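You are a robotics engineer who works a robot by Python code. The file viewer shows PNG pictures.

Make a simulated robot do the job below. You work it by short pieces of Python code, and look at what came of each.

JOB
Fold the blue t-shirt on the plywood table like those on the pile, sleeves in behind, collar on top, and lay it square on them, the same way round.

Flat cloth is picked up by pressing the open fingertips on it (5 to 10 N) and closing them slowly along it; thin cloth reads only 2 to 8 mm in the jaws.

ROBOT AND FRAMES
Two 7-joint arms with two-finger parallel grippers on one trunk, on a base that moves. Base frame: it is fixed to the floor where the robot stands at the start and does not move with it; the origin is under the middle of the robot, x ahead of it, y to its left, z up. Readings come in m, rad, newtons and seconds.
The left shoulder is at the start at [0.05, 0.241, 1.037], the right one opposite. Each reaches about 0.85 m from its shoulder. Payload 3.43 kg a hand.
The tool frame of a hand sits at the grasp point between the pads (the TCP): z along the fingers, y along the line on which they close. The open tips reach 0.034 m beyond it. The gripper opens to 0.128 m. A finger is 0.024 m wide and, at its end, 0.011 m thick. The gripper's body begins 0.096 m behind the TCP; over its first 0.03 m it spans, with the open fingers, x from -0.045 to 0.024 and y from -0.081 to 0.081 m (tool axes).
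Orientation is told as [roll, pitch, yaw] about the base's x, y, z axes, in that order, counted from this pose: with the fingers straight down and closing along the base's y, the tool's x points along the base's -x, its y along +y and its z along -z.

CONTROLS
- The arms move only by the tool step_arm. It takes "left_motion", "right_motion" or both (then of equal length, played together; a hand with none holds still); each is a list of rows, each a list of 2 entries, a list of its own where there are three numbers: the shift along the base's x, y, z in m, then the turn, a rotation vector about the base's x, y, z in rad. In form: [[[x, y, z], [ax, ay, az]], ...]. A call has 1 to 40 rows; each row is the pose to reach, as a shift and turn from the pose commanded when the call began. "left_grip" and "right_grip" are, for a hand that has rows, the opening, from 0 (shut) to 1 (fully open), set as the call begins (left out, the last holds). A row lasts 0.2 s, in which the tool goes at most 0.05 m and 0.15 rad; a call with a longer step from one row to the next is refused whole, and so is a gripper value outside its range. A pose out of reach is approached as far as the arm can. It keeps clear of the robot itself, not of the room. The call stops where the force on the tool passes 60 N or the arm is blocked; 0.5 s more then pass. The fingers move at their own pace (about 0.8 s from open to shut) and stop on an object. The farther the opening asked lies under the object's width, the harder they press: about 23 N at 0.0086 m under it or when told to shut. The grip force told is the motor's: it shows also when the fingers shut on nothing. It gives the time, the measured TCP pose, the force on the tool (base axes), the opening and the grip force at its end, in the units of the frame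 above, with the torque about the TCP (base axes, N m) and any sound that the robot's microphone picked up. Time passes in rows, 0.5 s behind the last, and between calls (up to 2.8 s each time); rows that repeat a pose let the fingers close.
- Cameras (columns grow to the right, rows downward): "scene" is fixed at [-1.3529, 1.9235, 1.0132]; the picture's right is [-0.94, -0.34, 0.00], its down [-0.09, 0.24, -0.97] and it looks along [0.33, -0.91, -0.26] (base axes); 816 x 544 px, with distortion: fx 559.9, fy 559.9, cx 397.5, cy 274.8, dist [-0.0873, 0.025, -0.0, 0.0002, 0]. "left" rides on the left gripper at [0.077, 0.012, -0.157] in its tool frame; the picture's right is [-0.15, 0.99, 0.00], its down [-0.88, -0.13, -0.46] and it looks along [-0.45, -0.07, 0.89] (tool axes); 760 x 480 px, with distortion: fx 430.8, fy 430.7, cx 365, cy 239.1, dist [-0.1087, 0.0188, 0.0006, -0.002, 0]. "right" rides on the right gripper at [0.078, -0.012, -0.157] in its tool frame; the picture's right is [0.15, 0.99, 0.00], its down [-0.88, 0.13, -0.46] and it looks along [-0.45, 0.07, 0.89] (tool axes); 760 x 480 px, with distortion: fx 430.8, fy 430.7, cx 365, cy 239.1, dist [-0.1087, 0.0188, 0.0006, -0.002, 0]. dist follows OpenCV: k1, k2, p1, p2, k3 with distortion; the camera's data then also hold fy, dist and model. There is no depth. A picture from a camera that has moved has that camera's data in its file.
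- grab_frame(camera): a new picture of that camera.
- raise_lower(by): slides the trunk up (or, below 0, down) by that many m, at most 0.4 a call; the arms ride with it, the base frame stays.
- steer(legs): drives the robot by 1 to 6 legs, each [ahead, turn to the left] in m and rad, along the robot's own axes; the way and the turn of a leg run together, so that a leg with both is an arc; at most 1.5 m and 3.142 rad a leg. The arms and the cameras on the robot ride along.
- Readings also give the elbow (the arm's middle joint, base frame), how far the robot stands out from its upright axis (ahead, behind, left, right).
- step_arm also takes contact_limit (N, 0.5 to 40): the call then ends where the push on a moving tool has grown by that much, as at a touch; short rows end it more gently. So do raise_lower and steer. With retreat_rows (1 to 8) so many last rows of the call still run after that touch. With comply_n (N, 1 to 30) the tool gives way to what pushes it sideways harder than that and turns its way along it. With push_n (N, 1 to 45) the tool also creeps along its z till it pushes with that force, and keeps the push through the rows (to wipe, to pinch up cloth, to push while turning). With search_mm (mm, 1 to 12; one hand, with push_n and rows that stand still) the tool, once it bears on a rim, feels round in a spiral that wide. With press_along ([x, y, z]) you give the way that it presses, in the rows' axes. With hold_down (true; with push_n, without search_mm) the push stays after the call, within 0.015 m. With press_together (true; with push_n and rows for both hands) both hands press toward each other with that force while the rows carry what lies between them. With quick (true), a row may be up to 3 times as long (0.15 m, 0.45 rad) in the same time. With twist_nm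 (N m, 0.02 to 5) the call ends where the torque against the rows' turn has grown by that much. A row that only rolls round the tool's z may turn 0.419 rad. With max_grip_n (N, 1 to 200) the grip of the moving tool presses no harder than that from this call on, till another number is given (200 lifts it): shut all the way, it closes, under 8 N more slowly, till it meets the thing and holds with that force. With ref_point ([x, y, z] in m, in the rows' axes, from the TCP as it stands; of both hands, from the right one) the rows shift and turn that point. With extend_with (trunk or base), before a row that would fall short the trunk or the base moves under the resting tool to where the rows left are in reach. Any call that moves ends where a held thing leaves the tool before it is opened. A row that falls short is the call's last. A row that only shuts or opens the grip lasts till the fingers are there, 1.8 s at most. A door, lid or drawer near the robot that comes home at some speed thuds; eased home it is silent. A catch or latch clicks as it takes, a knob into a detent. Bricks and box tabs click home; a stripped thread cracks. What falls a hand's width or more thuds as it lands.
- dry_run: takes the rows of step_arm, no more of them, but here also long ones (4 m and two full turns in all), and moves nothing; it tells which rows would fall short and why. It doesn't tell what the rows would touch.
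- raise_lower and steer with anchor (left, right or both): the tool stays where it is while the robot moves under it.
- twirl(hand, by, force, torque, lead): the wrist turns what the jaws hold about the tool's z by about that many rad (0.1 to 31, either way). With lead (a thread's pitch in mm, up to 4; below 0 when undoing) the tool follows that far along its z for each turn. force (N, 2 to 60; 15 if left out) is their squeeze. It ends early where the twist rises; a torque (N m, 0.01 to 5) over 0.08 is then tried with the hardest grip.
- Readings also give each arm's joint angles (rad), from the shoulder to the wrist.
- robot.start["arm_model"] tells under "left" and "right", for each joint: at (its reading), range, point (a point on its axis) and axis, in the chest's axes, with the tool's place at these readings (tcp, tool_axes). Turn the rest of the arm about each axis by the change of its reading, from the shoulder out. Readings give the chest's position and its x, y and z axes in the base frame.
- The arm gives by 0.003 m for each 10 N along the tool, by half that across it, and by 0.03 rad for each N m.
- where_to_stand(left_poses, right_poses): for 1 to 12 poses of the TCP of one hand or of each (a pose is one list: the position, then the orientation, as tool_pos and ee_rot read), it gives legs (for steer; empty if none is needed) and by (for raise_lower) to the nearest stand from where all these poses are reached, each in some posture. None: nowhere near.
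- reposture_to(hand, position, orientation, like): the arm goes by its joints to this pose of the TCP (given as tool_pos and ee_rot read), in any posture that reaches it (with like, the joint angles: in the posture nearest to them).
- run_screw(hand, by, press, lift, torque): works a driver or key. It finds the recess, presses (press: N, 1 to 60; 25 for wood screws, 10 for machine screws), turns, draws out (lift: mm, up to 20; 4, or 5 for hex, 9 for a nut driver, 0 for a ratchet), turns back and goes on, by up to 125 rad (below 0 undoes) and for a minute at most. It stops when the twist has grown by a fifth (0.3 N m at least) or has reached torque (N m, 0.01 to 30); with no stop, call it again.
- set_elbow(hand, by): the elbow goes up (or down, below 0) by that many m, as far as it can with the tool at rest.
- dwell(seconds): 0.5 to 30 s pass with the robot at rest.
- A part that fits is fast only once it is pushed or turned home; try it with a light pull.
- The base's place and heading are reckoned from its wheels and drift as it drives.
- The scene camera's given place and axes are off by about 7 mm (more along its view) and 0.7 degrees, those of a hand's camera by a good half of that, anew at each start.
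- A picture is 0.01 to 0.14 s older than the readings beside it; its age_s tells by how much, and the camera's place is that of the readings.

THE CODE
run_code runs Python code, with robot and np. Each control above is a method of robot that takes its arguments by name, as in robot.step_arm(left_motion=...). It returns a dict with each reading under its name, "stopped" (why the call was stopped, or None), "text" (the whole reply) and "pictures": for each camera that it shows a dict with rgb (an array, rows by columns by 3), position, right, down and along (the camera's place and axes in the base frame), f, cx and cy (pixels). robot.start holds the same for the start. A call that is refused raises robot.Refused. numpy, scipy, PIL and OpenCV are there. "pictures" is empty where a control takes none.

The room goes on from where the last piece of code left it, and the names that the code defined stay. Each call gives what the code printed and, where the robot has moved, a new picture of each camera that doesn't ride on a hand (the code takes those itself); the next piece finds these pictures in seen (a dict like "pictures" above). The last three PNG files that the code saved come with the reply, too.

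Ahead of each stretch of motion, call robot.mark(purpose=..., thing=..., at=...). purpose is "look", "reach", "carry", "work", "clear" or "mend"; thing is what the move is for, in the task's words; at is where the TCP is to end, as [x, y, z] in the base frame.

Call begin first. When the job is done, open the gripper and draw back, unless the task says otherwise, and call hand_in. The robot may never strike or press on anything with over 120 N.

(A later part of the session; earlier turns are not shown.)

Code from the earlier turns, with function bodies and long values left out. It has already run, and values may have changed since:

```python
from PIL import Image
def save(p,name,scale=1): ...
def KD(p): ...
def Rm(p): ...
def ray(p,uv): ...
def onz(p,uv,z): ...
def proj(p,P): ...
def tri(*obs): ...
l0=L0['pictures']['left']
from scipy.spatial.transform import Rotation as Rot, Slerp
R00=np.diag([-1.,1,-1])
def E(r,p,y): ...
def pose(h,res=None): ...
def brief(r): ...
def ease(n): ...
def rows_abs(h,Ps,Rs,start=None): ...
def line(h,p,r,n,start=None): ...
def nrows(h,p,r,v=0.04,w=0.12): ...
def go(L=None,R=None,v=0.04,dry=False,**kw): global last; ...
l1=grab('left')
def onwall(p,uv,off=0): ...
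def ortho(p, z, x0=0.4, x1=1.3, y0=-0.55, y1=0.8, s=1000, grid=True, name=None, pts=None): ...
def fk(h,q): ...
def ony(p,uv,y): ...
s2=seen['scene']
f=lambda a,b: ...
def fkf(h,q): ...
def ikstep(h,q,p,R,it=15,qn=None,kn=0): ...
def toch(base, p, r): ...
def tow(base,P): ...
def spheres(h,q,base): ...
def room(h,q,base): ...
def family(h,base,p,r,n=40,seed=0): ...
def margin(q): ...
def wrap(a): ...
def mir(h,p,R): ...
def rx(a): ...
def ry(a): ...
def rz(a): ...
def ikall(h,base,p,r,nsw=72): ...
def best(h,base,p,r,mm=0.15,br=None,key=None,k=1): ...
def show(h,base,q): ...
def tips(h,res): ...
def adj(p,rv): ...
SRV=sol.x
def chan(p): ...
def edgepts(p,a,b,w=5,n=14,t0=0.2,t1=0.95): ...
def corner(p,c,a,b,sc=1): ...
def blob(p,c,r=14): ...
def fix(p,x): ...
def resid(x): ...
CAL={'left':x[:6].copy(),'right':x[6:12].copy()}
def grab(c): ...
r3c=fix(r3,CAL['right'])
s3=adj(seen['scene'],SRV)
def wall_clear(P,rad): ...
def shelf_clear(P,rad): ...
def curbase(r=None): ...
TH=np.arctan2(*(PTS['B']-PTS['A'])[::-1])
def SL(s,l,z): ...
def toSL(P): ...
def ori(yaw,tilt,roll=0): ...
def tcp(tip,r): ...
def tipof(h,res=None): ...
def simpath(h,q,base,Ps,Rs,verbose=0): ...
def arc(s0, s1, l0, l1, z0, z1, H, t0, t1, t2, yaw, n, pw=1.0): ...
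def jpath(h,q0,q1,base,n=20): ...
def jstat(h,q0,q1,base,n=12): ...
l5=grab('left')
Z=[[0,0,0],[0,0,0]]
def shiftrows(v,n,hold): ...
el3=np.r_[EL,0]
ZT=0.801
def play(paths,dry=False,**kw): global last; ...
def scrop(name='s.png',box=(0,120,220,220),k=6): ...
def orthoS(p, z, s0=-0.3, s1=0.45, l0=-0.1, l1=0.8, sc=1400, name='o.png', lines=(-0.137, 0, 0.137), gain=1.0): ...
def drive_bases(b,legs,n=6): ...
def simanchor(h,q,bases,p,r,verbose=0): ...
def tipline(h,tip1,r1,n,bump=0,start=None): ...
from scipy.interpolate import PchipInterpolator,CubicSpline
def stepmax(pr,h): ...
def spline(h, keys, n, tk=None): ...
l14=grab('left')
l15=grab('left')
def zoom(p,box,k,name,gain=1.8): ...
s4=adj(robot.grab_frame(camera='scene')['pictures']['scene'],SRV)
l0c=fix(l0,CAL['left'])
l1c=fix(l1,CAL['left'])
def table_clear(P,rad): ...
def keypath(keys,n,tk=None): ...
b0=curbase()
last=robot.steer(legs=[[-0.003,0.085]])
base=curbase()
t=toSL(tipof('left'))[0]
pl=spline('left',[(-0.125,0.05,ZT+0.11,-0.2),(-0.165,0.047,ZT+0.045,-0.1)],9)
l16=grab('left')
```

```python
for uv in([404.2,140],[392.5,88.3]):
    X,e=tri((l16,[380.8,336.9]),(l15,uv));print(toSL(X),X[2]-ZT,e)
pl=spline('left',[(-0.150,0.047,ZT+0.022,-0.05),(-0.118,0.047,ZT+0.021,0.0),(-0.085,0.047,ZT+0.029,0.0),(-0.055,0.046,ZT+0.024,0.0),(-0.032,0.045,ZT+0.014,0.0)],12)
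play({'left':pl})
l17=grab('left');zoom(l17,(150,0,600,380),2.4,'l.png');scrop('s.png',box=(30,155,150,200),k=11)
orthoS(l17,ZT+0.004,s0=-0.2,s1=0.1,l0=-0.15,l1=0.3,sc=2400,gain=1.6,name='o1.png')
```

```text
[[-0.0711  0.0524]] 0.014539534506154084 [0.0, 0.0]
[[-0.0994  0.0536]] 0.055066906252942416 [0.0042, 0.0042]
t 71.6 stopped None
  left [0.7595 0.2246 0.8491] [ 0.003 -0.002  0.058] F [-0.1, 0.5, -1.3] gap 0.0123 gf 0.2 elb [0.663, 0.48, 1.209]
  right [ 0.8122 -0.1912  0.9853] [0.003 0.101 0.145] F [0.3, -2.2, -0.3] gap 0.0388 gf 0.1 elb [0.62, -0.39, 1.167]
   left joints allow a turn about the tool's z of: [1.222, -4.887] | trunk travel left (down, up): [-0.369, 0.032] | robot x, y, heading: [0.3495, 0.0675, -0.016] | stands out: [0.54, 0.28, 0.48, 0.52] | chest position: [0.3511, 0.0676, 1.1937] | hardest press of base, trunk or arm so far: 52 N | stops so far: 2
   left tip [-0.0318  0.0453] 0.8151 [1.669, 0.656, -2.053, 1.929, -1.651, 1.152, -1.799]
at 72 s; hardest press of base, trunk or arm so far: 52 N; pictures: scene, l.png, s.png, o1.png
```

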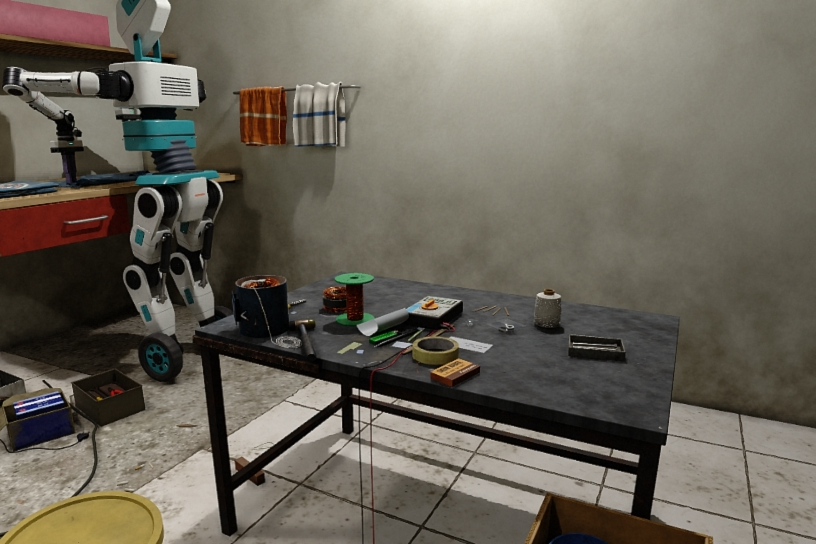

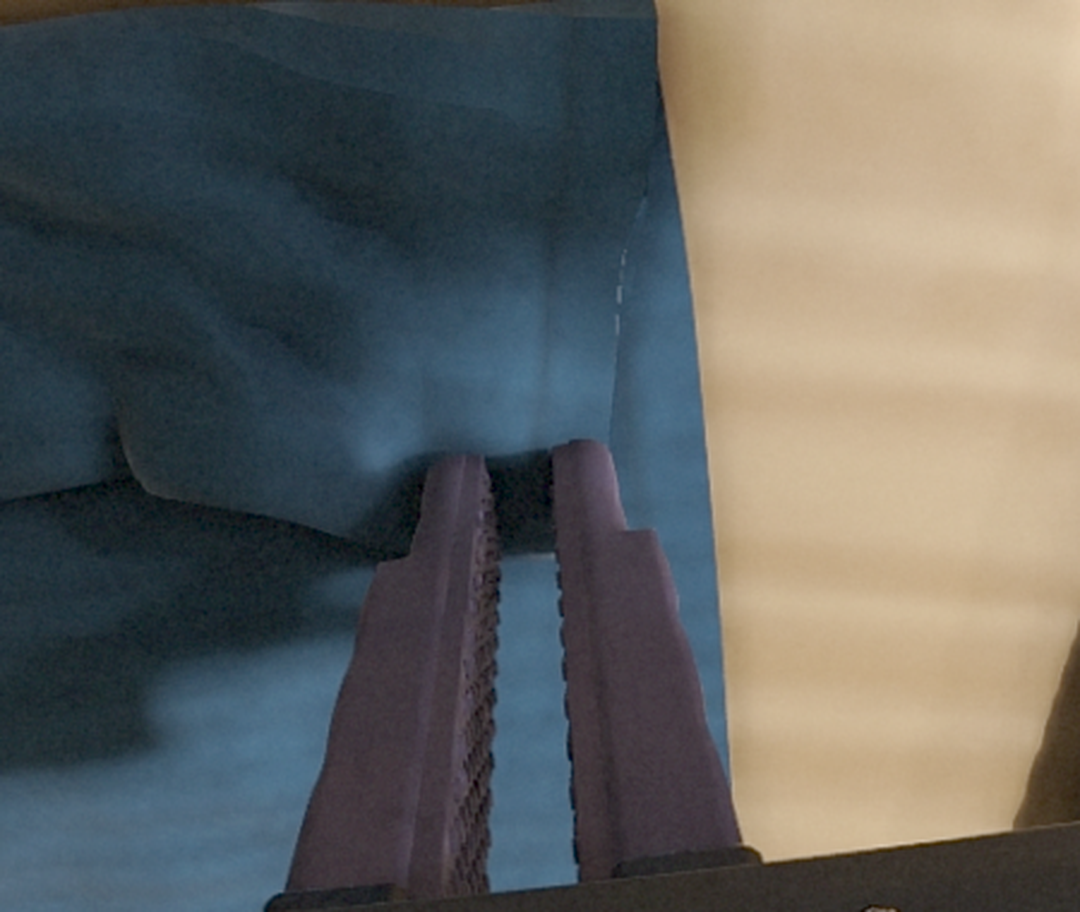

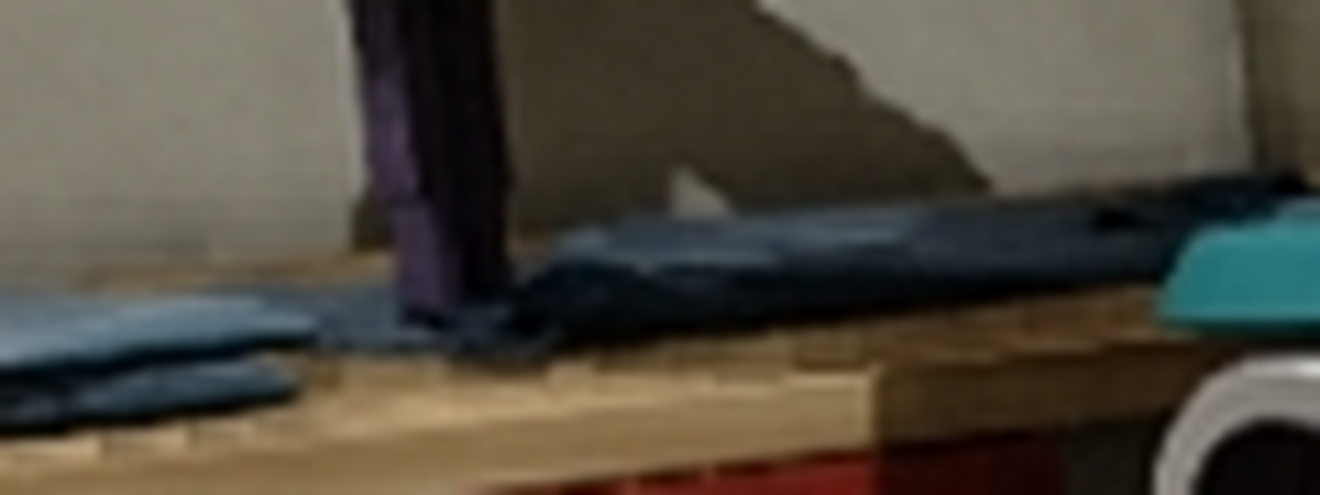

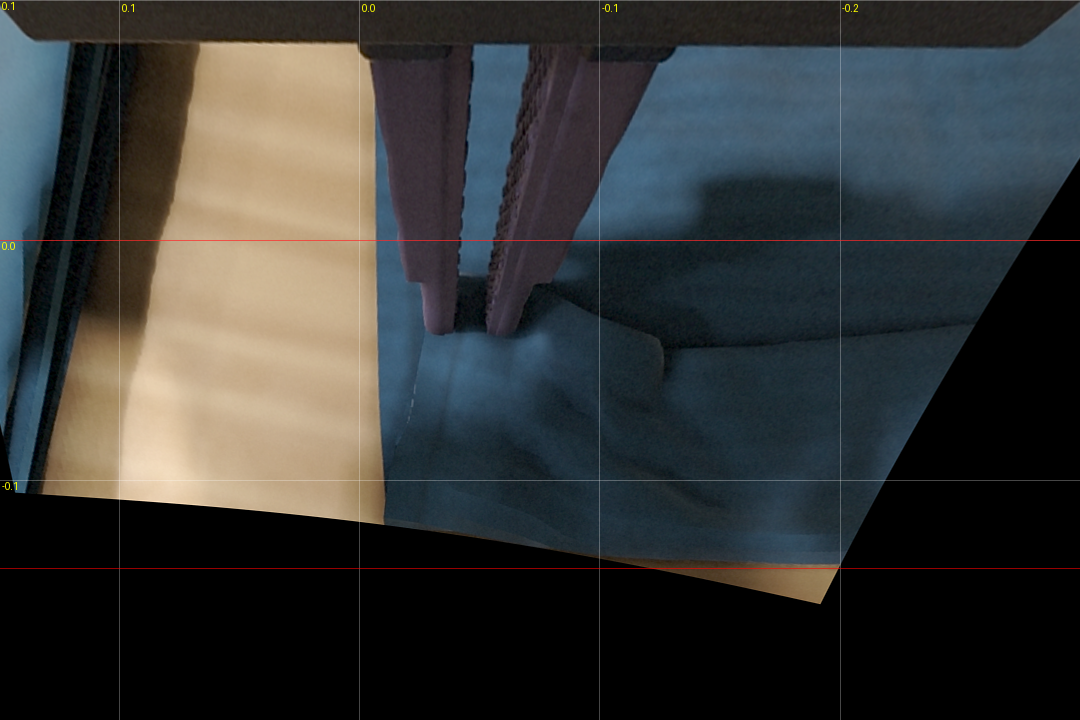

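```python
base=curbase()
pl=spline('left',[(-0.005,0.045,ZT+0.045,0.02),(0.10,0.043,ZT+0.085,0.12),(0.195,0.043,ZT+0.07,0.2)],12)
pr=tipline('right',SL(0.275,0.515,ZT+0.085),ori(TH,0.8),12)
print(stepmax(pl,'left'),stepmax(pr,'right'))
simpath('left',last['left_joint angles'],base,*pl,verbose=20);simpath('right',last['right_joint angles'],base,*pr,verbose=4)
robot.mark(purpose='reach',thing='far hem corner and far sleeve of the blue t-shirt',at=list(map(float,pr[0][-1])))
play({'left':pl,'right':pr},left_grip=0.35,right_grip=0.35)
l18=grab('left');r18=grab('right')
orthoS(l18,ZT+0.001,s0=0.0,s1=0.4,l0=-0.15,l1=0.35,sc=2200,gain=1.6,name='o1.png',lines=(0.25,))
orthoS(r18,ZT+0.001,s0=0.1,s1=0.5,l0=0.3,l1=0.75,sc=2200,gain=1.6,name='o2.png',lines=(0.25,0.385))
```

```text
(np.float64(0.033), 0.03) (np.float64(0.028), 0.094)
left maxerr 0.0000 minmargin 0.51 wall 0.689 shelf 0.181 table 0.084
     [ 1.67  0.66 -2.05  1.93 -1.65  1.15 -1.8 ] [0.    0.515 0.689 0.262 0.084] [0.66 0.48 1.21]
     [ 1.65  0.41 -1.93  1.14 -1.51  1.16 -2.33] [0.    0.634 0.689 0.183 0.135] [0.7  0.41 1.21]
right maxerr 0.0000 minmargin 0.21 wall 0.096 shelf 0.115 table 0.123
     [ 1.42  0.82 -1.29  1.66  1.52 -1.79  0.67] [0.    0.214 0.097 0.115 0.214] [ 0.62 -0.39  1.17]
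     [ 1.36  0.82 -1.29  1.58  1.28 -1.49  0.6 ] [0.    0.519 0.096 0.145 0.188] [ 0.62 -0.39  1.15]
     [ 1.25  0.77 -1.3   1.41  1.   -1.05  0.6 ] [0.    0.961 0.108 0.212 0.148] [ 0.62 -0.38  1.12]
     [ 1.18  0.69 -1.3   1.23  0.85 -0.79  0.63] [0.    1.096 0.127 0.249 0.123] [ 0.63 -0.36  1.1 ]
t 74.5 stopped None
  left [0.9789 0.2398 0.9042] [ 0.003 -0.194  0.056] F [-0.7, -0.6, -0.5] gap 0.0443 gf 0.1 elb [0.698, 0.409, 1.208]
  right [ 1.0697 -0.2277  0.9098] [ 0.    -0.801  0.063] F [2.0, -0.5, -0.5] gap 0.0446 gf 0.1 elb [0.628, -0.362, 1.1059]
   left joints allow a turn about the tool's z of: [0.524, -5.411] | right joints allow a turn about the tool's z of: [3.491, -4.363] | trunk travel left (down, up): [-0.369, 0.032] | robot x, y, heading: [0.3495, 0.0675, -0.016] | stands out: [0.76, 0.28, 0.42, 0.49] | chest position: [0.3512, 0.0676, 1.1976] | hardest press of base, trunk or arm so far: 52 N | stops so far: 2
   left tip [0.1946 0.0431] 0.8708 [1.627, 0.405, -1.902, 1.124, -1.532, 1.182, -2.339]
   right tip [0.2755 0.5152] 0.8861 [1.175, 0.698, -1.295, 1.229, 0.848, -0.777, 0.625]
at 74 s; hardest press of base, trunk or arm so far: 52 N; pictures: scene, o1.png, o2.png
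```

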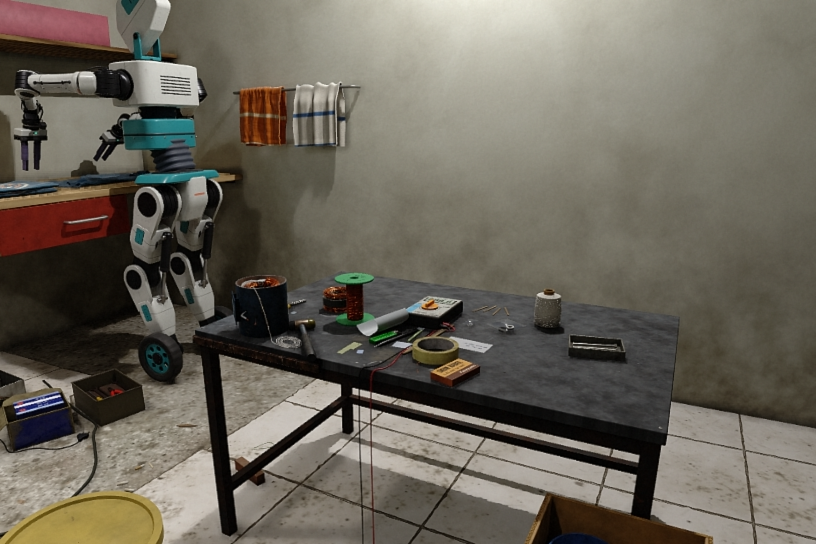

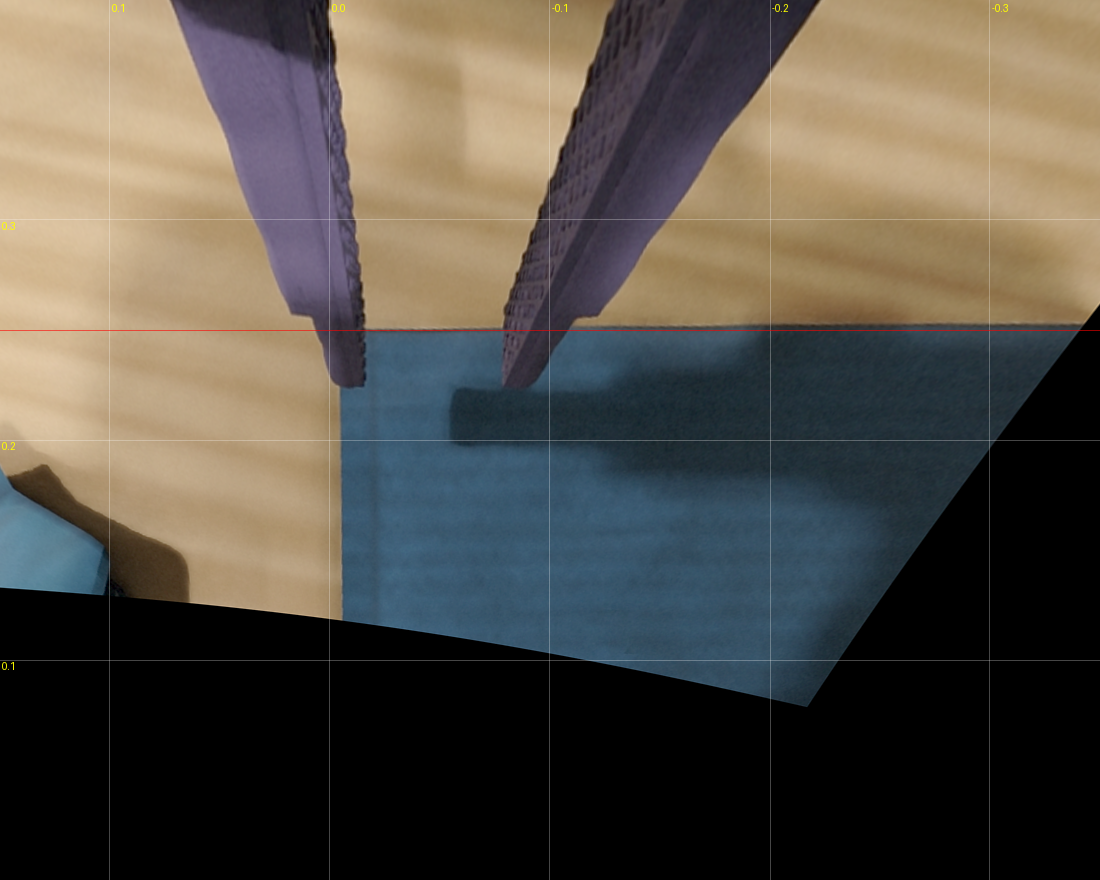

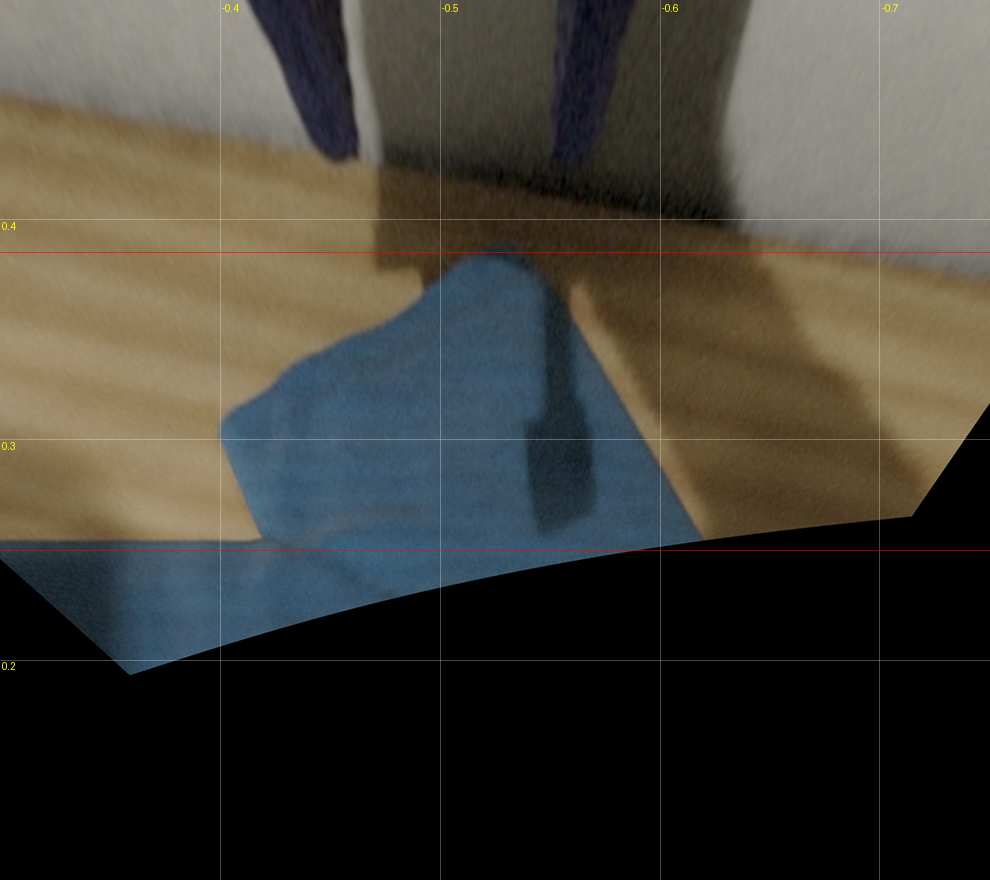

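```python
p,r=pose('right');qn=np.array(last['right_joint angles'])
KR2=[(0.343,0.522,ZT+0.011,0.87),(0.275,0.523,ZT+0.095,0.85),(0.165,0.524,ZT+0.125,0.85),(0.075,0.524,ZT+0.088,0.85),(0.017,0.524,ZT+0.037,0.85)]
for q in sorted([q for q in ikall('right',base,p,r,nsw=36) if q[5]<0 and -1.0<q[2]<0.3 and q[1]<1 and q[0]<1.2],key=lambda q:q[1]):
    show('right',base,q)
    q1=simpath('right',q,base,*tipline('right',SL(0.343,0.525,ZT+0.011),ori(TH,0.87),8))[-1]
    q2=simpath('right',q1,base,*keypath(KR2,16))[-1];print('      end',q1.round(2),q2.round(2),tow(base,fkf('right',q2)[2][3]).round(2))
```

```text
[ 0.74  0.01  0.17  1.23  0.09 -1.18 -0.26] m 0.41 [0.21  0.258 0.105] elb [ 0.621 -0.185  0.978]
right maxerr 0.0000 minmargin 0.42 wall 0.210 shelf 0.265 table 0.045
right maxerr 0.0000 minmargin 0.30 wall 0.210 shelf 0.229 table 0.017
      end [ 0.97  0.06  0.18  0.51  0.16 -0.64 -0.37] [-0.11 -0.06  0.35  2.21  0.32 -1.31 -0.39] [ 0.38 -0.16  0.88]
    [ 0.73  0.11  0.03  1.23  0.19 -1.17 -0.15] m 0.51 [0.21  0.258 0.105] elb [ 0.617 -0.213  0.978]
right maxerr 0.0000 minmargin 0.48 wall 0.210 shelf 0.265 table 0.045
right maxerr 0.0000 minmargin 0.30 wall 0.157 shelf 0.229 table 0.020
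      end [ 0.96  0.1   0.03  0.51  0.26 -0.63 -0.3 ] [-0.16  0.13  0.25  2.21  0.35 -1.24 -0.19] [ 0.37 -0.22  0.89]
    [ 0.73  0.21 -0.12  1.23  0.28 -1.15 -0.04] m 0.61 [0.204 0.258 0.109] elb [ 0.614 -0.24   0.982]
right maxerr 0.0000 minmargin 0.48 wall 0.205 shelf 0.265 table 0.045
right maxerr 0.0000 minmargin 0.30 wall 0.099 shelf 0.229 table 0.033
      end [ 0.96  0.14 -0.13  0.51  0.36 -0.62 -0.23] [-0.2   0.32  0.15  2.21  0.37 -1.17  0.01] [ 0.36 -0.27  0.9 ]
    [ 0.75  0.31 -0.27  1.23  0.38 -1.11  0.07] m 0.71 [0.195 0.258 0.117] elb [ 0.613 -0.267  0.99 ]
right maxerr 0.0000 minmargin 0.48 wall 0.196 shelf 0.265 table 0.045
right maxerr 0.0000 minmargin 0.30 wall 0.040 shelf 0.229 table 0.054
      end [ 0.97  0.18 -0.28  0.51  0.46 -0.6  -0.16] [-0.22  0.53  0.05  2.21  0.38 -1.09  0.23] [ 0.35 -0.33  0.93]
    [ 0.79  0.4  -0.42  1.23  0.47 -1.07  0.17] m 0.80 [0.186 0.258 0.124] elb [ 0.613 -0.291  1.004]
right maxerr 0.0000 minmargin 0.48 wall 0.189 shelf 0.265 table 0.045
right maxerr 0.0000 minmargin 0.30 wall -0.014 shelf 0.229 table 0.054
      end [ 0.99  0.21 -0.45  0.51  0.56 -0.58 -0.1 ] [-0.22  0.76 -0.08  2.21  0.36 -1.01  0.49] [ 0.36 -0.39  0.97]
    [ 0.84  0.49 -0.59  1.23  0.56 -1.02  0.28] m 0.89 [0.173 0.258 0.124] elb [ 0.614 -0.313  1.02 ]
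right maxerr 0.0000 minmargin 0.48 wall 0.177 shelf 0.265 table 0.045
right maxerr 0.0000 minmargin 0.30 wall -0.059 shelf 0.229 table 0.054
      end [ 1.01  0.25 -0.61  0.51  0.67 -0.55 -0.03] [-0.14  1.02 -0.29  2.21  0.31 -0.92  0.8 ] [ 0.39 -0.44  1.03]
    [ 0.91  0.57 -0.77  1.23  0.65 -0.96  0.38] m 0.97 [0.154 0.258 0.124] elb [ 0.617 -0.332  1.041]
right maxerr 0.0000 minmargin 0.48 wall 0.159 shelf 0.265 table 0.045
right maxerr 0.0000 minmargin 0.30 wall -0.070 shelf 0.229 table 0.054
      end [ 1.04  0.28 -0.79  0.51  0.78 -0.52  0.03] [ 0.08  1.22 -0.61  2.21  0.23 -0.85  1.09] [ 0.42 -0.46  1.08]
    [ 1.01  0.63 -0.96  1.23  0.73 -0.9   0.47] m 1.03 [0.14  0.258 0.124] elb [ 0.62  -0.347  1.064]
right maxerr 0.0000 minmargin 0.48 wall 0.145 shelf 0.265 table 0.045
right maxerr 0.0000 minmargin 0.30 wall -0.052 shelf 0.229 table 0.054
      end [ 1.07  0.31 -0.97  0.51  0.9  -0.49  0.1 ] [ 0.37  1.31 -0.95  2.21  0.18 -0.83  1.25] [ 0.44 -0.47  1.11]
at 74 s; hardest press of base, trunk or arm so far: 52 N; pictures: none, as the robot has not moved
```

```python
last=robot.set_elbow(hand='right',by=-0.122);brief(last);print(last['right_joint angles'])
base=curbase()
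pr=tipline('right',SL(0.343,0.525,ZT+0.022),ori(TH,0.87),6);pl=tipline('left',SL(0.238,0.046,ZT+0.016),ori(TH,0.22),6)
q1=simpath('right',last['right_joint angles'],base,*pr)[-1];q2=simpath('right',q1,base,*keypath(KR2,16),verbose=5)[-1]
simpath('left',last['left_joint angles'],base,*pl,verbose=10)
play({'left':pl,'right':pr},dry=True)
```

```text
t 76.5 stopped None
  left [0.9791 0.2401 0.904 ] [ 0.003 -0.195  0.058] F [-0.1, 0.5, -0.6] gap 0.0443 gf 0.0 elb [0.698, 0.409, 1.208]
  right [ 1.0691 -0.2275  0.909 ] [ 0.002 -0.798  0.063] F [0.4, -0.3, -2.0] gap 0.0446 gf 0.1 elb [0.613, -0.259, 0.99]
   trunk travel left (down, up): [-0.369, 0.032] | robot x, y, heading: [0.3495, 0.0674, -0.016] | stands out: [0.76, 0.28, 0.42, 0.38] | chest position: [0.3512, 0.0675, 1.1978] | hardest press of base, trunk or arm so far: 52 N | stops so far: 2
[0.737, 0.281, -0.218, 1.23, 0.351, -1.119, 0.033]
right maxerr 0.0000 minmargin 0.52 wall 0.199 shelf 0.267 table 0.056
right maxerr 0.0000 minmargin 0.31 wall 0.058 shelf 0.229 table 0.052
     [ 0.92  0.18 -0.24  0.62  0.4  -0.66 -0.14] [0.    0.578 0.21  0.323 0.054] [ 0.65 -0.23  1.03]
     [ 0.58  0.37 -0.16  1.59  0.38 -1.26  0.1 ] [0.    0.748 0.169 0.23  0.093] [ 0.57 -0.29  0.97]
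     [ 0.17  0.47 -0.02  2.07  0.41 -1.32  0.18] [0.    0.447 0.076 0.277 0.055] [ 0.46 -0.32  0.93]
     [-0.23  0.46  0.08  2.21  0.37 -1.1   0.16] [0.    0.307 0.058 0.369 0.072] [ 0.35 -0.31  0.92]
     [-0.23  0.46  0.08  2.21  0.37 -1.1   0.16] [0.    0.307 0.058 0.369 0.072] [ 0.35 -0.31  0.92]
left maxerr 0.0000 minmargin 0.48 wall 0.689 shelf 0.188 table 0.081
     [ 1.61  0.4  -1.9   1.09 -1.53  1.17 -2.35] [0.    0.65  0.689 0.188 0.128] [0.7 0.4 1.2]
     [ 1.48  0.25 -1.89  0.76 -1.52  1.09 -2.52] [0.    0.482 0.689 0.224 0.081] [0.71 0.36 1.16]
every row is in reach
at 76 s; hardest press of base, trunk or arm so far: 52 N; pictures: scene
```

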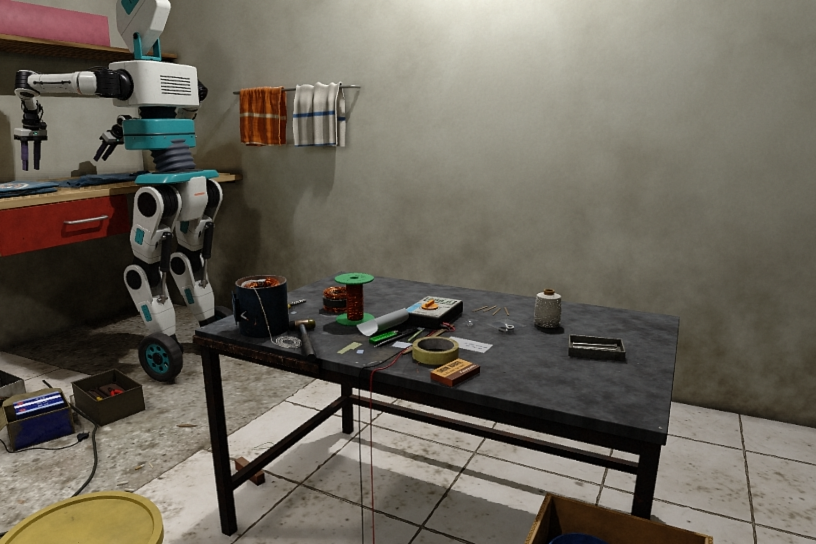

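```python
play({'left':pl,'right':pr})
robot.mark(purpose='work',thing='pinch up the far side of the blue t-shirt',at=list(map(float,pr[0][-1]-[0,0,0.012])))
last=robot.step_arm(left_motion=[Z]*7,right_motion=[Z]*7,push_n=7,press_along=[0,0,-1]);brief(last)
print(toSL([tipof('left'),tipof('right')]),tipof('left')[2],tipof('right')[2])
ok=last['stopped'] is None and min(last['left_wrist_force'][2],last['right_wrist_force'][2])>4
if ok:
    last=robot.step_arm(left_motion=shiftrows(el3*0.016,4,4),right_motion=shiftrows(-el3*0.006,4,4),left_grip=0,right_grip=0,push_n=7,press_along=[0,0,-1],max_grip_n=7.5);brief(last)
    print(toSL([tipof('left'),tipof('right')]),tipof('left')[2],tipof('right')[2])
l19=grab('left');r19=grab('right');zoom(l19,(130,60,630,400),2.2,'l.png',1.5);zoom(r19,(130,60,630,400),2.2,'r.png',1.5)
```

```text
t 78.3 stopped None
  left [1.0209 0.2399 0.8504] [-0.007 -0.222  0.061] F [0.3, 0.4, 2.0] gap 0.0443 gf 0.1 elb [0.708, 0.363, 1.164]
  right [ 1.1367 -0.2334  0.8456] [ 0.    -0.874  0.056] F [1.4, -0.3, 0.5] gap 0.0446 gf 0.0 elb [0.658, -0.227, 1.036]
   left joints allow a turn about the tool's z of: [0.349, -5.585] | right joints allow a turn about the tool's z of: [3.84, -3.142] | trunk travel left (down, up): [-0.369, 0.032] | robot x, y, heading: [0.3495, 0.0675, -0.016] | stands out: [0.82, 0.28, 0.37, 0.36] | chest position: [0.3512, 0.0674, 1.1978] | hardest press of base, trunk or arm so far: 52 N | stops so far: 2
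   left tip [0.2374 0.0458] 0.8172 [1.478, 0.253, -1.878, 0.766, -1.52, 1.091, -2.519]
   right tip [0.3437 0.525 ] 0.8238 [0.953, 0.175, -0.236, 0.567, 0.41, -0.634, -0.155]
t 80.0 stopped None
  left [1.0207 0.2399 0.8388] [-0.007 -0.225  0.061] F [1.9, 0.7, 2.4] gap 0.0443 gf 0.0 elb [0.708, 0.359, 1.156]
  right [ 1.1373 -0.2336  0.8323] [-0.002 -0.883  0.058] F [0.2, -0.5, 4.7] gap 0.0446 gf 0.0 elb [0.662, -0.223, 1.041]
   left joints allow a turn about the tool's z of: [0.349, -5.585] | right joints allow a turn about the tool's z of: [3.665, -3.142] | trunk travel left (down, up): [-0.369, 0.032] | robot x, y, heading: [0.3495, 0.0675, -0.014] | stands out: [0.83, 0.28, 0.36, 0.36] | chest position: [0.3503, 0.0677, 1.1979] | hardest press of base, trunk or arm so far: 52 N | stops so far: 2
[[0.2373 0.0458]
 [0.3445 0.5252]] 0.8056578123598315 0.8107156169978629
at 80 s; hardest press of base, trunk or arm so far: 52 N; pictures: scene, l.png, r.png
```

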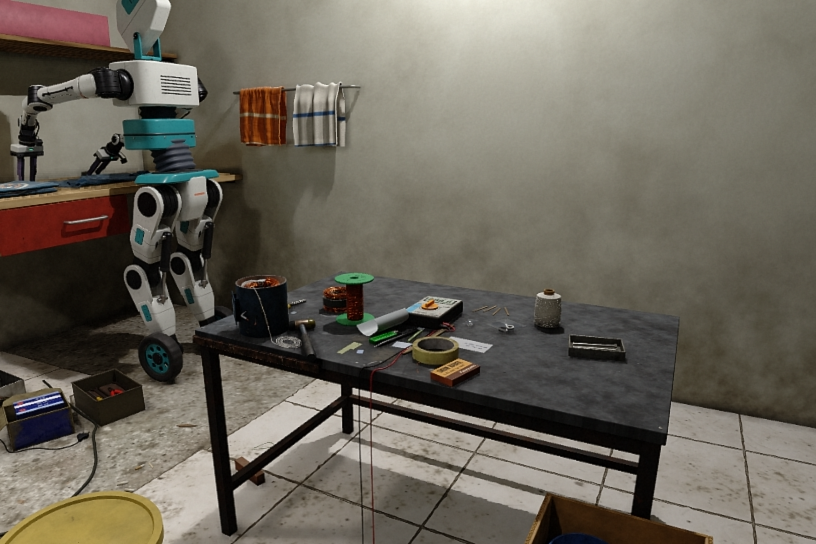

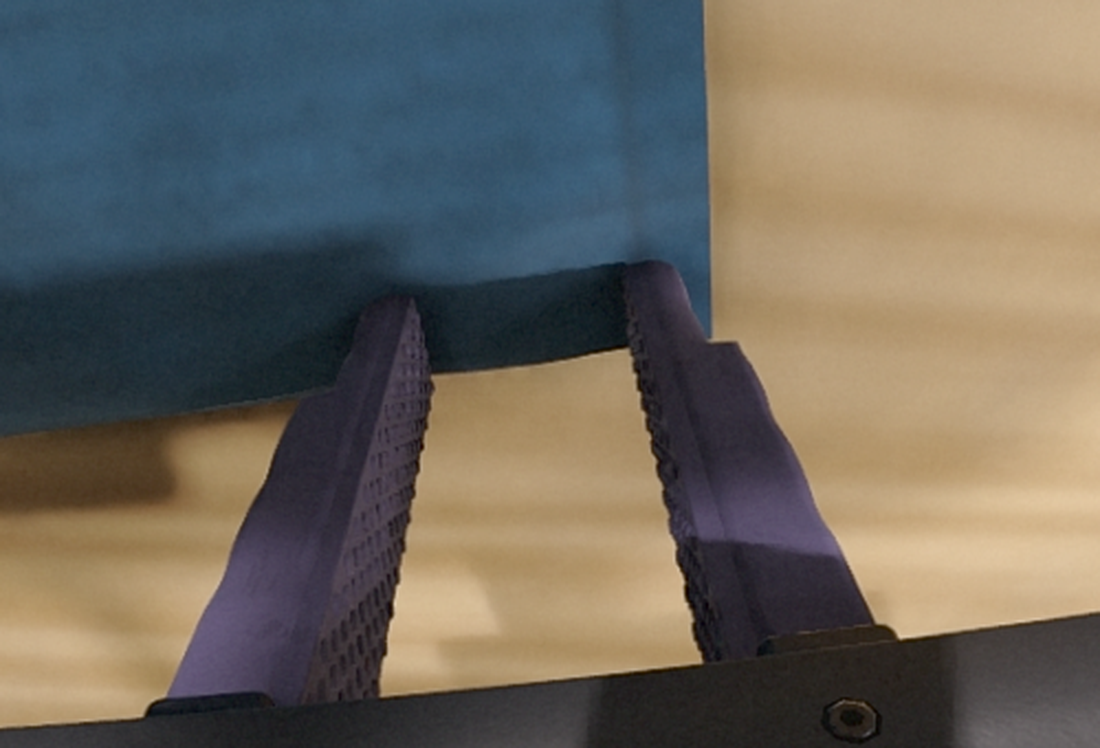

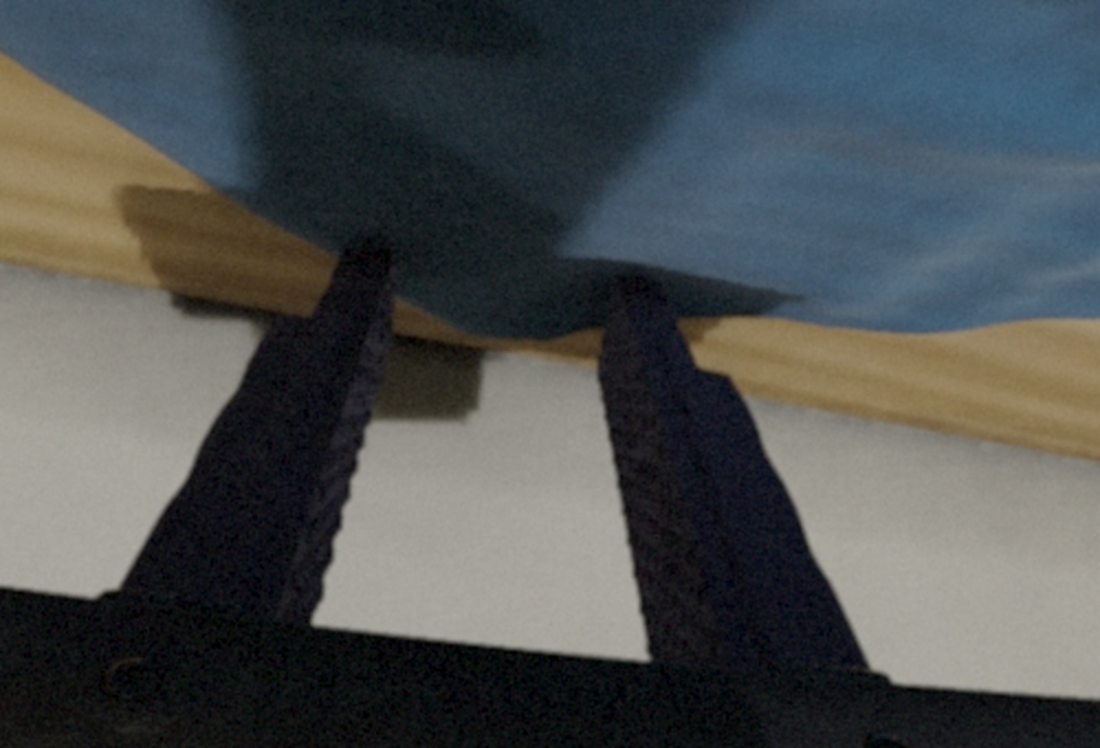

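```python
last=robot.step_arm(left_motion=[Z]*4,right_motion=[Z]*4,push_n=7.5,press_along=[0,0,-1]);brief(last)
print(tipof('left')[2],tipof('right')[2])
if last['stopped'] is None and min(last['left_wrist_force'][2],last['right_wrist_force'][2])>3:
    last=robot.step_arm(left_motion=shiftrows(el3*0.016,4,4),right_motion=shiftrows(-el3*0.006,4,4),left_grip=0,right_grip=0,push_n=7.5,press_along=[0,0,-1],max_grip_n=7.5);brief(last)
    print(toSL([tipof('left'),tipof('right')]),tipof('left')[2],tipof('right')[2])
l19=grab('left');r19=grab('right');zoom(l19,(130,60,630,400),2.2,'l.png',1.5);zoom(r19,(130,60,630,400),2.2,'r.png',1.8)
```

```text
t 81.2 stopped None
  left [1.021  0.24   0.8382] [-0.005 -0.225  0.061] F [0.9, 0.8, 5.9] gap 0.0443 gf 0.1 elb [0.708, 0.358, 1.155]
  right [ 1.1377 -0.2334  0.8321] [-0.003 -0.888  0.058] F [-0.5, -1.6, 8.2] gap 0.0446 gf 0.0 elb [0.6631, -0.222, 1.042]
   left joints allow a turn about the tool's z of: [0.349, -5.585] | right joints allow a turn about the tool's z of: [3.665, -3.142] | trunk travel left (down, up): [-0.369, 0.032] | robot x, y, heading: [0.3495, 0.0675, -0.016] | stands out: [0.83, 0.28, 0.36, 0.36] | chest position: [0.3496, 0.0678, 1.1979] | hardest press of base, trunk or arm so far: 52 N | stops so far: 2
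0.8050574146462883 0.8106472895904521
t 84.8 stopped None
  left [1.0223 0.2242 0.8382] [-0.003 -0.23   0.065] F [0.8, 2.6, 8.1] gap 0.0047 gf 6.7 elb [0.71, 0.345, 1.154]
  right [ 1.1374 -0.2273  0.8323] [-0.002 -0.887  0.056] F [1.4, 0.1, 7.6] gap 0.0042 gf 8.3 elb [0.662, -0.22, 1.04]
   left joints allow a turn about the tool's z of: [0.349, -5.411] | right joints allow a turn about the tool's z of: [3.665, -3.142] | trunk travel left (down, up): [-0.369, 0.032] | robot x, y, heading: [0.3495, 0.0675, -0.014] | stands out: [0.82, 0.28, 0.35, 0.36] | chest position: [0.3497, 0.0678, 1.1978] | hardest press of base, trunk or arm so far: 52 N | stops so far: 2
[[0.2382 0.0614]
 [0.345  0.519 ]] 0.805095491540664 0.8108208691554397
at 85 s; hardest press of base, trunk or arm so far: 52 N; pictures: scene, l.png, r.png
```

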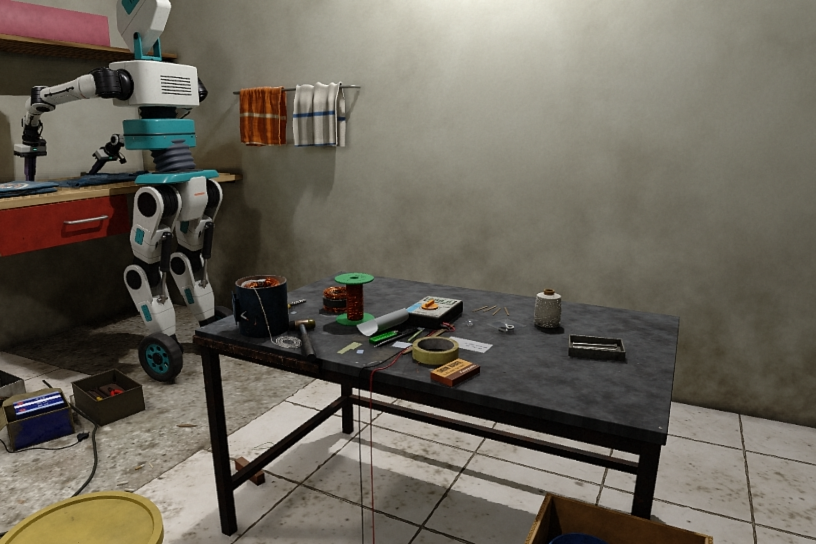

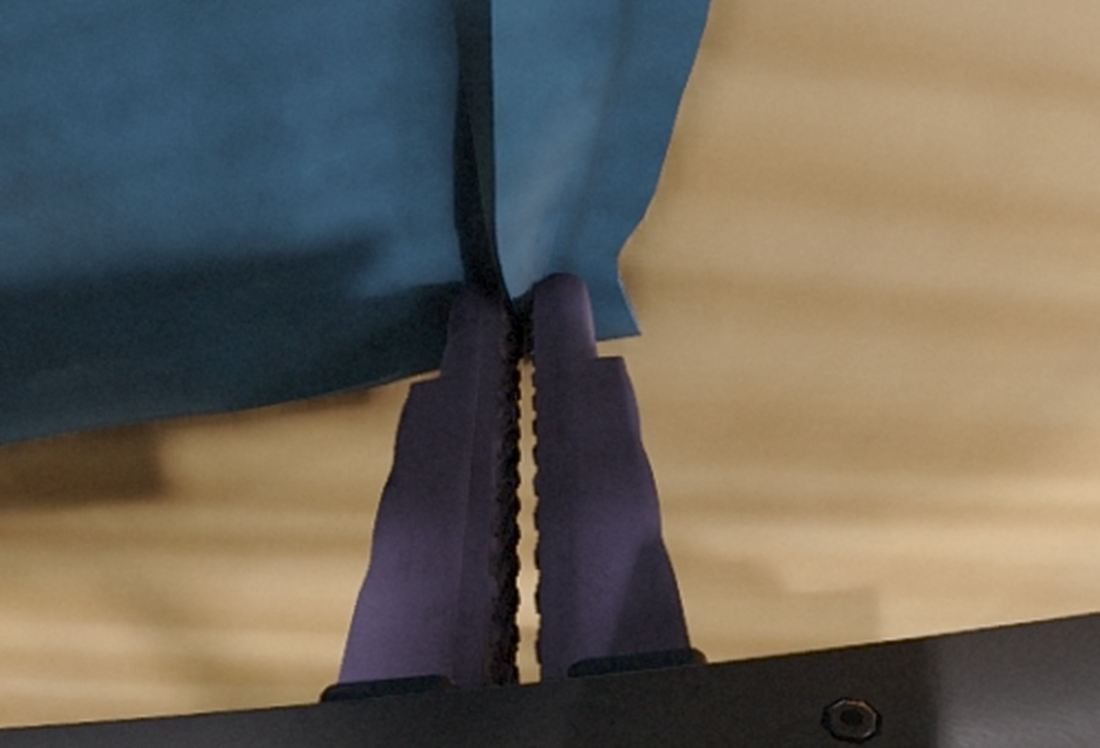

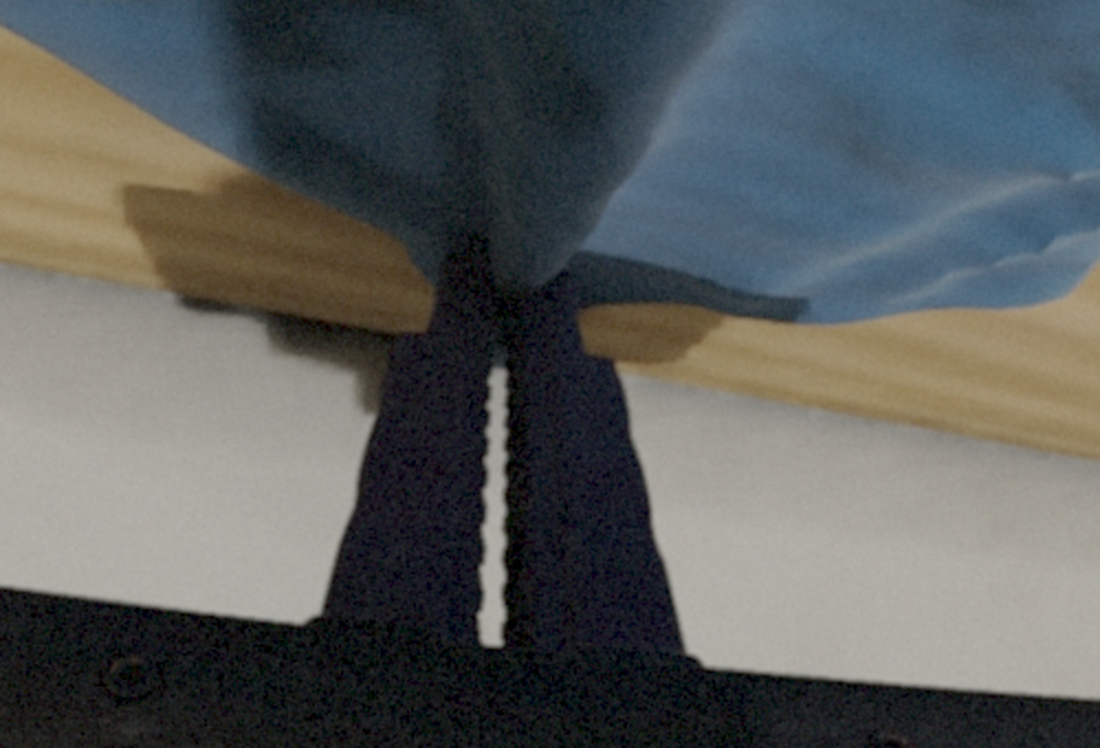

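```python
base=curbase()
pr=spline('right',[(0.28,0.521,ZT+0.09,0.85),(0.17,0.524,ZT+0.125,0.85),(0.08,0.526,ZT+0.09,0.87),(0.028,0.526,ZT+0.042,0.9)],18)
pl=spline('left',[(0.215,0.06,ZT+0.045,0.35),(0.175,0.058,ZT+0.062,0.55),(0.142,0.055,ZT+0.052,0.8),(0.118,0.052,ZT+0.036,1.0)],18)
print(stepmax(pl,'left'),stepmax(pr,'right'))
qa=simpath('left',last['left_joint angles'],base,*pl,verbose=20);qb=simpath('right',last['right_joint angles'],base,*pr,verbose=6)
play({'left':pl,'right':pr},dry=True)
robot.mark(purpose='work',thing='fold the far side and sleeve of the blue t-shirt in',at=list(map(float,pr[0][-1])))
if min(min(room('right',q,base)) for q in qb)>0.025:
    play({'left':pl,'right':pr},left_grip=0,right_grip=0,max_grip_n=200)
    l20=grab('left');r20=grab('right');save(l20,'l.png',1.4);save(r20,'r.png',1.4);scrop('s.png',box=(10,145,170,200),k=8)
```

```text
(np.float64(0.014), 0.063) (np.float64(0.031), 0.011)
left maxerr 0.0087 minmargin 0.00 wall 0.689 shelf 0.205 table 0.051
     [ 1.46  0.21 -1.89  0.74 -1.54  1.07 -2.48] [0.    0.522 0.689 0.232 0.072] [0.71 0.35 1.16]
     [ 1.74  0.29 -2.57  1.99 -2.86  1.27 -0.66] [0.009 0.    0.689 0.205 0.051] [0.7  0.38 1.23]
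right maxerr 0.0000 minmargin 0.33 wall 0.062 shelf 0.229 table 0.049
     [ 0.94  0.17 -0.24  0.57  0.4  -0.61 -0.14] [0.    0.539 0.211 0.326 0.049] [ 0.65 -0.22  1.03]
     [ 0.58  0.37 -0.16  1.59  0.38 -1.26  0.1 ] [0.    0.748 0.17  0.231 0.092] [ 0.57 -0.28  0.97]
     [ 0.12  0.47  0.    2.08  0.41 -1.28  0.17] [0.    0.43  0.071 0.289 0.052] [ 0.45 -0.31  0.93]
     [-0.22  0.44  0.08  2.18  0.37 -1.04  0.14] [0.    0.332 0.062 0.373 0.073] [ 0.35 -0.31  0.92]
left hand would fall short: row 17, 18 (row 17: joint 3, 5 at its end (1 is at the shoulder); short by 0.004 m and 0.017 rad; another posture of the arm reaches the last pose; with extend_with the robot looks for a place from which the rows are in reach)
t 89.0 stopped None
  left [0.8861 0.2232 0.8552] [ 0.009 -0.956  0.052] F [2.3, 0.4, 1.4] gap 0.0046 gf 6.5 elb [0.702, 0.39, 1.233]
  right [ 0.823  -0.2531  0.8596] [ 0.    -0.883  0.059] F [1.8, 1.8, -1.1] gap 0.0042 gf 8.0 elb [0.357, -0.308, 0.92]
   left hand out of reach, approached as far as the arm can: row 17 (row 17: joint 3, 5 at its end (1 is at the shoulder); short by 0.004 m and 0.017 rad) | left joints allow a turn about the tool's z of: [2.269, -3.665] | right joints allow a turn about the tool's z of: [1.047, -4.363] | trunk travel left (down, up): [-0.369, 0.032] | robot x, y, heading: [0.3495, 0.0675, -0.014] | stands out: [0.57, 0.28, 0.39, 0.44] | chest position: [0.3514, 0.0673, 1.1975] | hardest press of base, trunk or arm so far: 52 N | stops so far: 2
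   left tip [0.1222 0.0542] 0.8356 [1.745, 0.316, -2.562, 1.981, -2.866, 1.213, -0.691]
   right tip [0.0296 0.526 ] 0.838 [-0.211, 0.443, 0.075, 2.173, 0.368, -1.056, 0.138]
at 92 s; hardest press of base, trunk or arm so far: 52 N; pictures: scene, l.png, r.png, s.png
```

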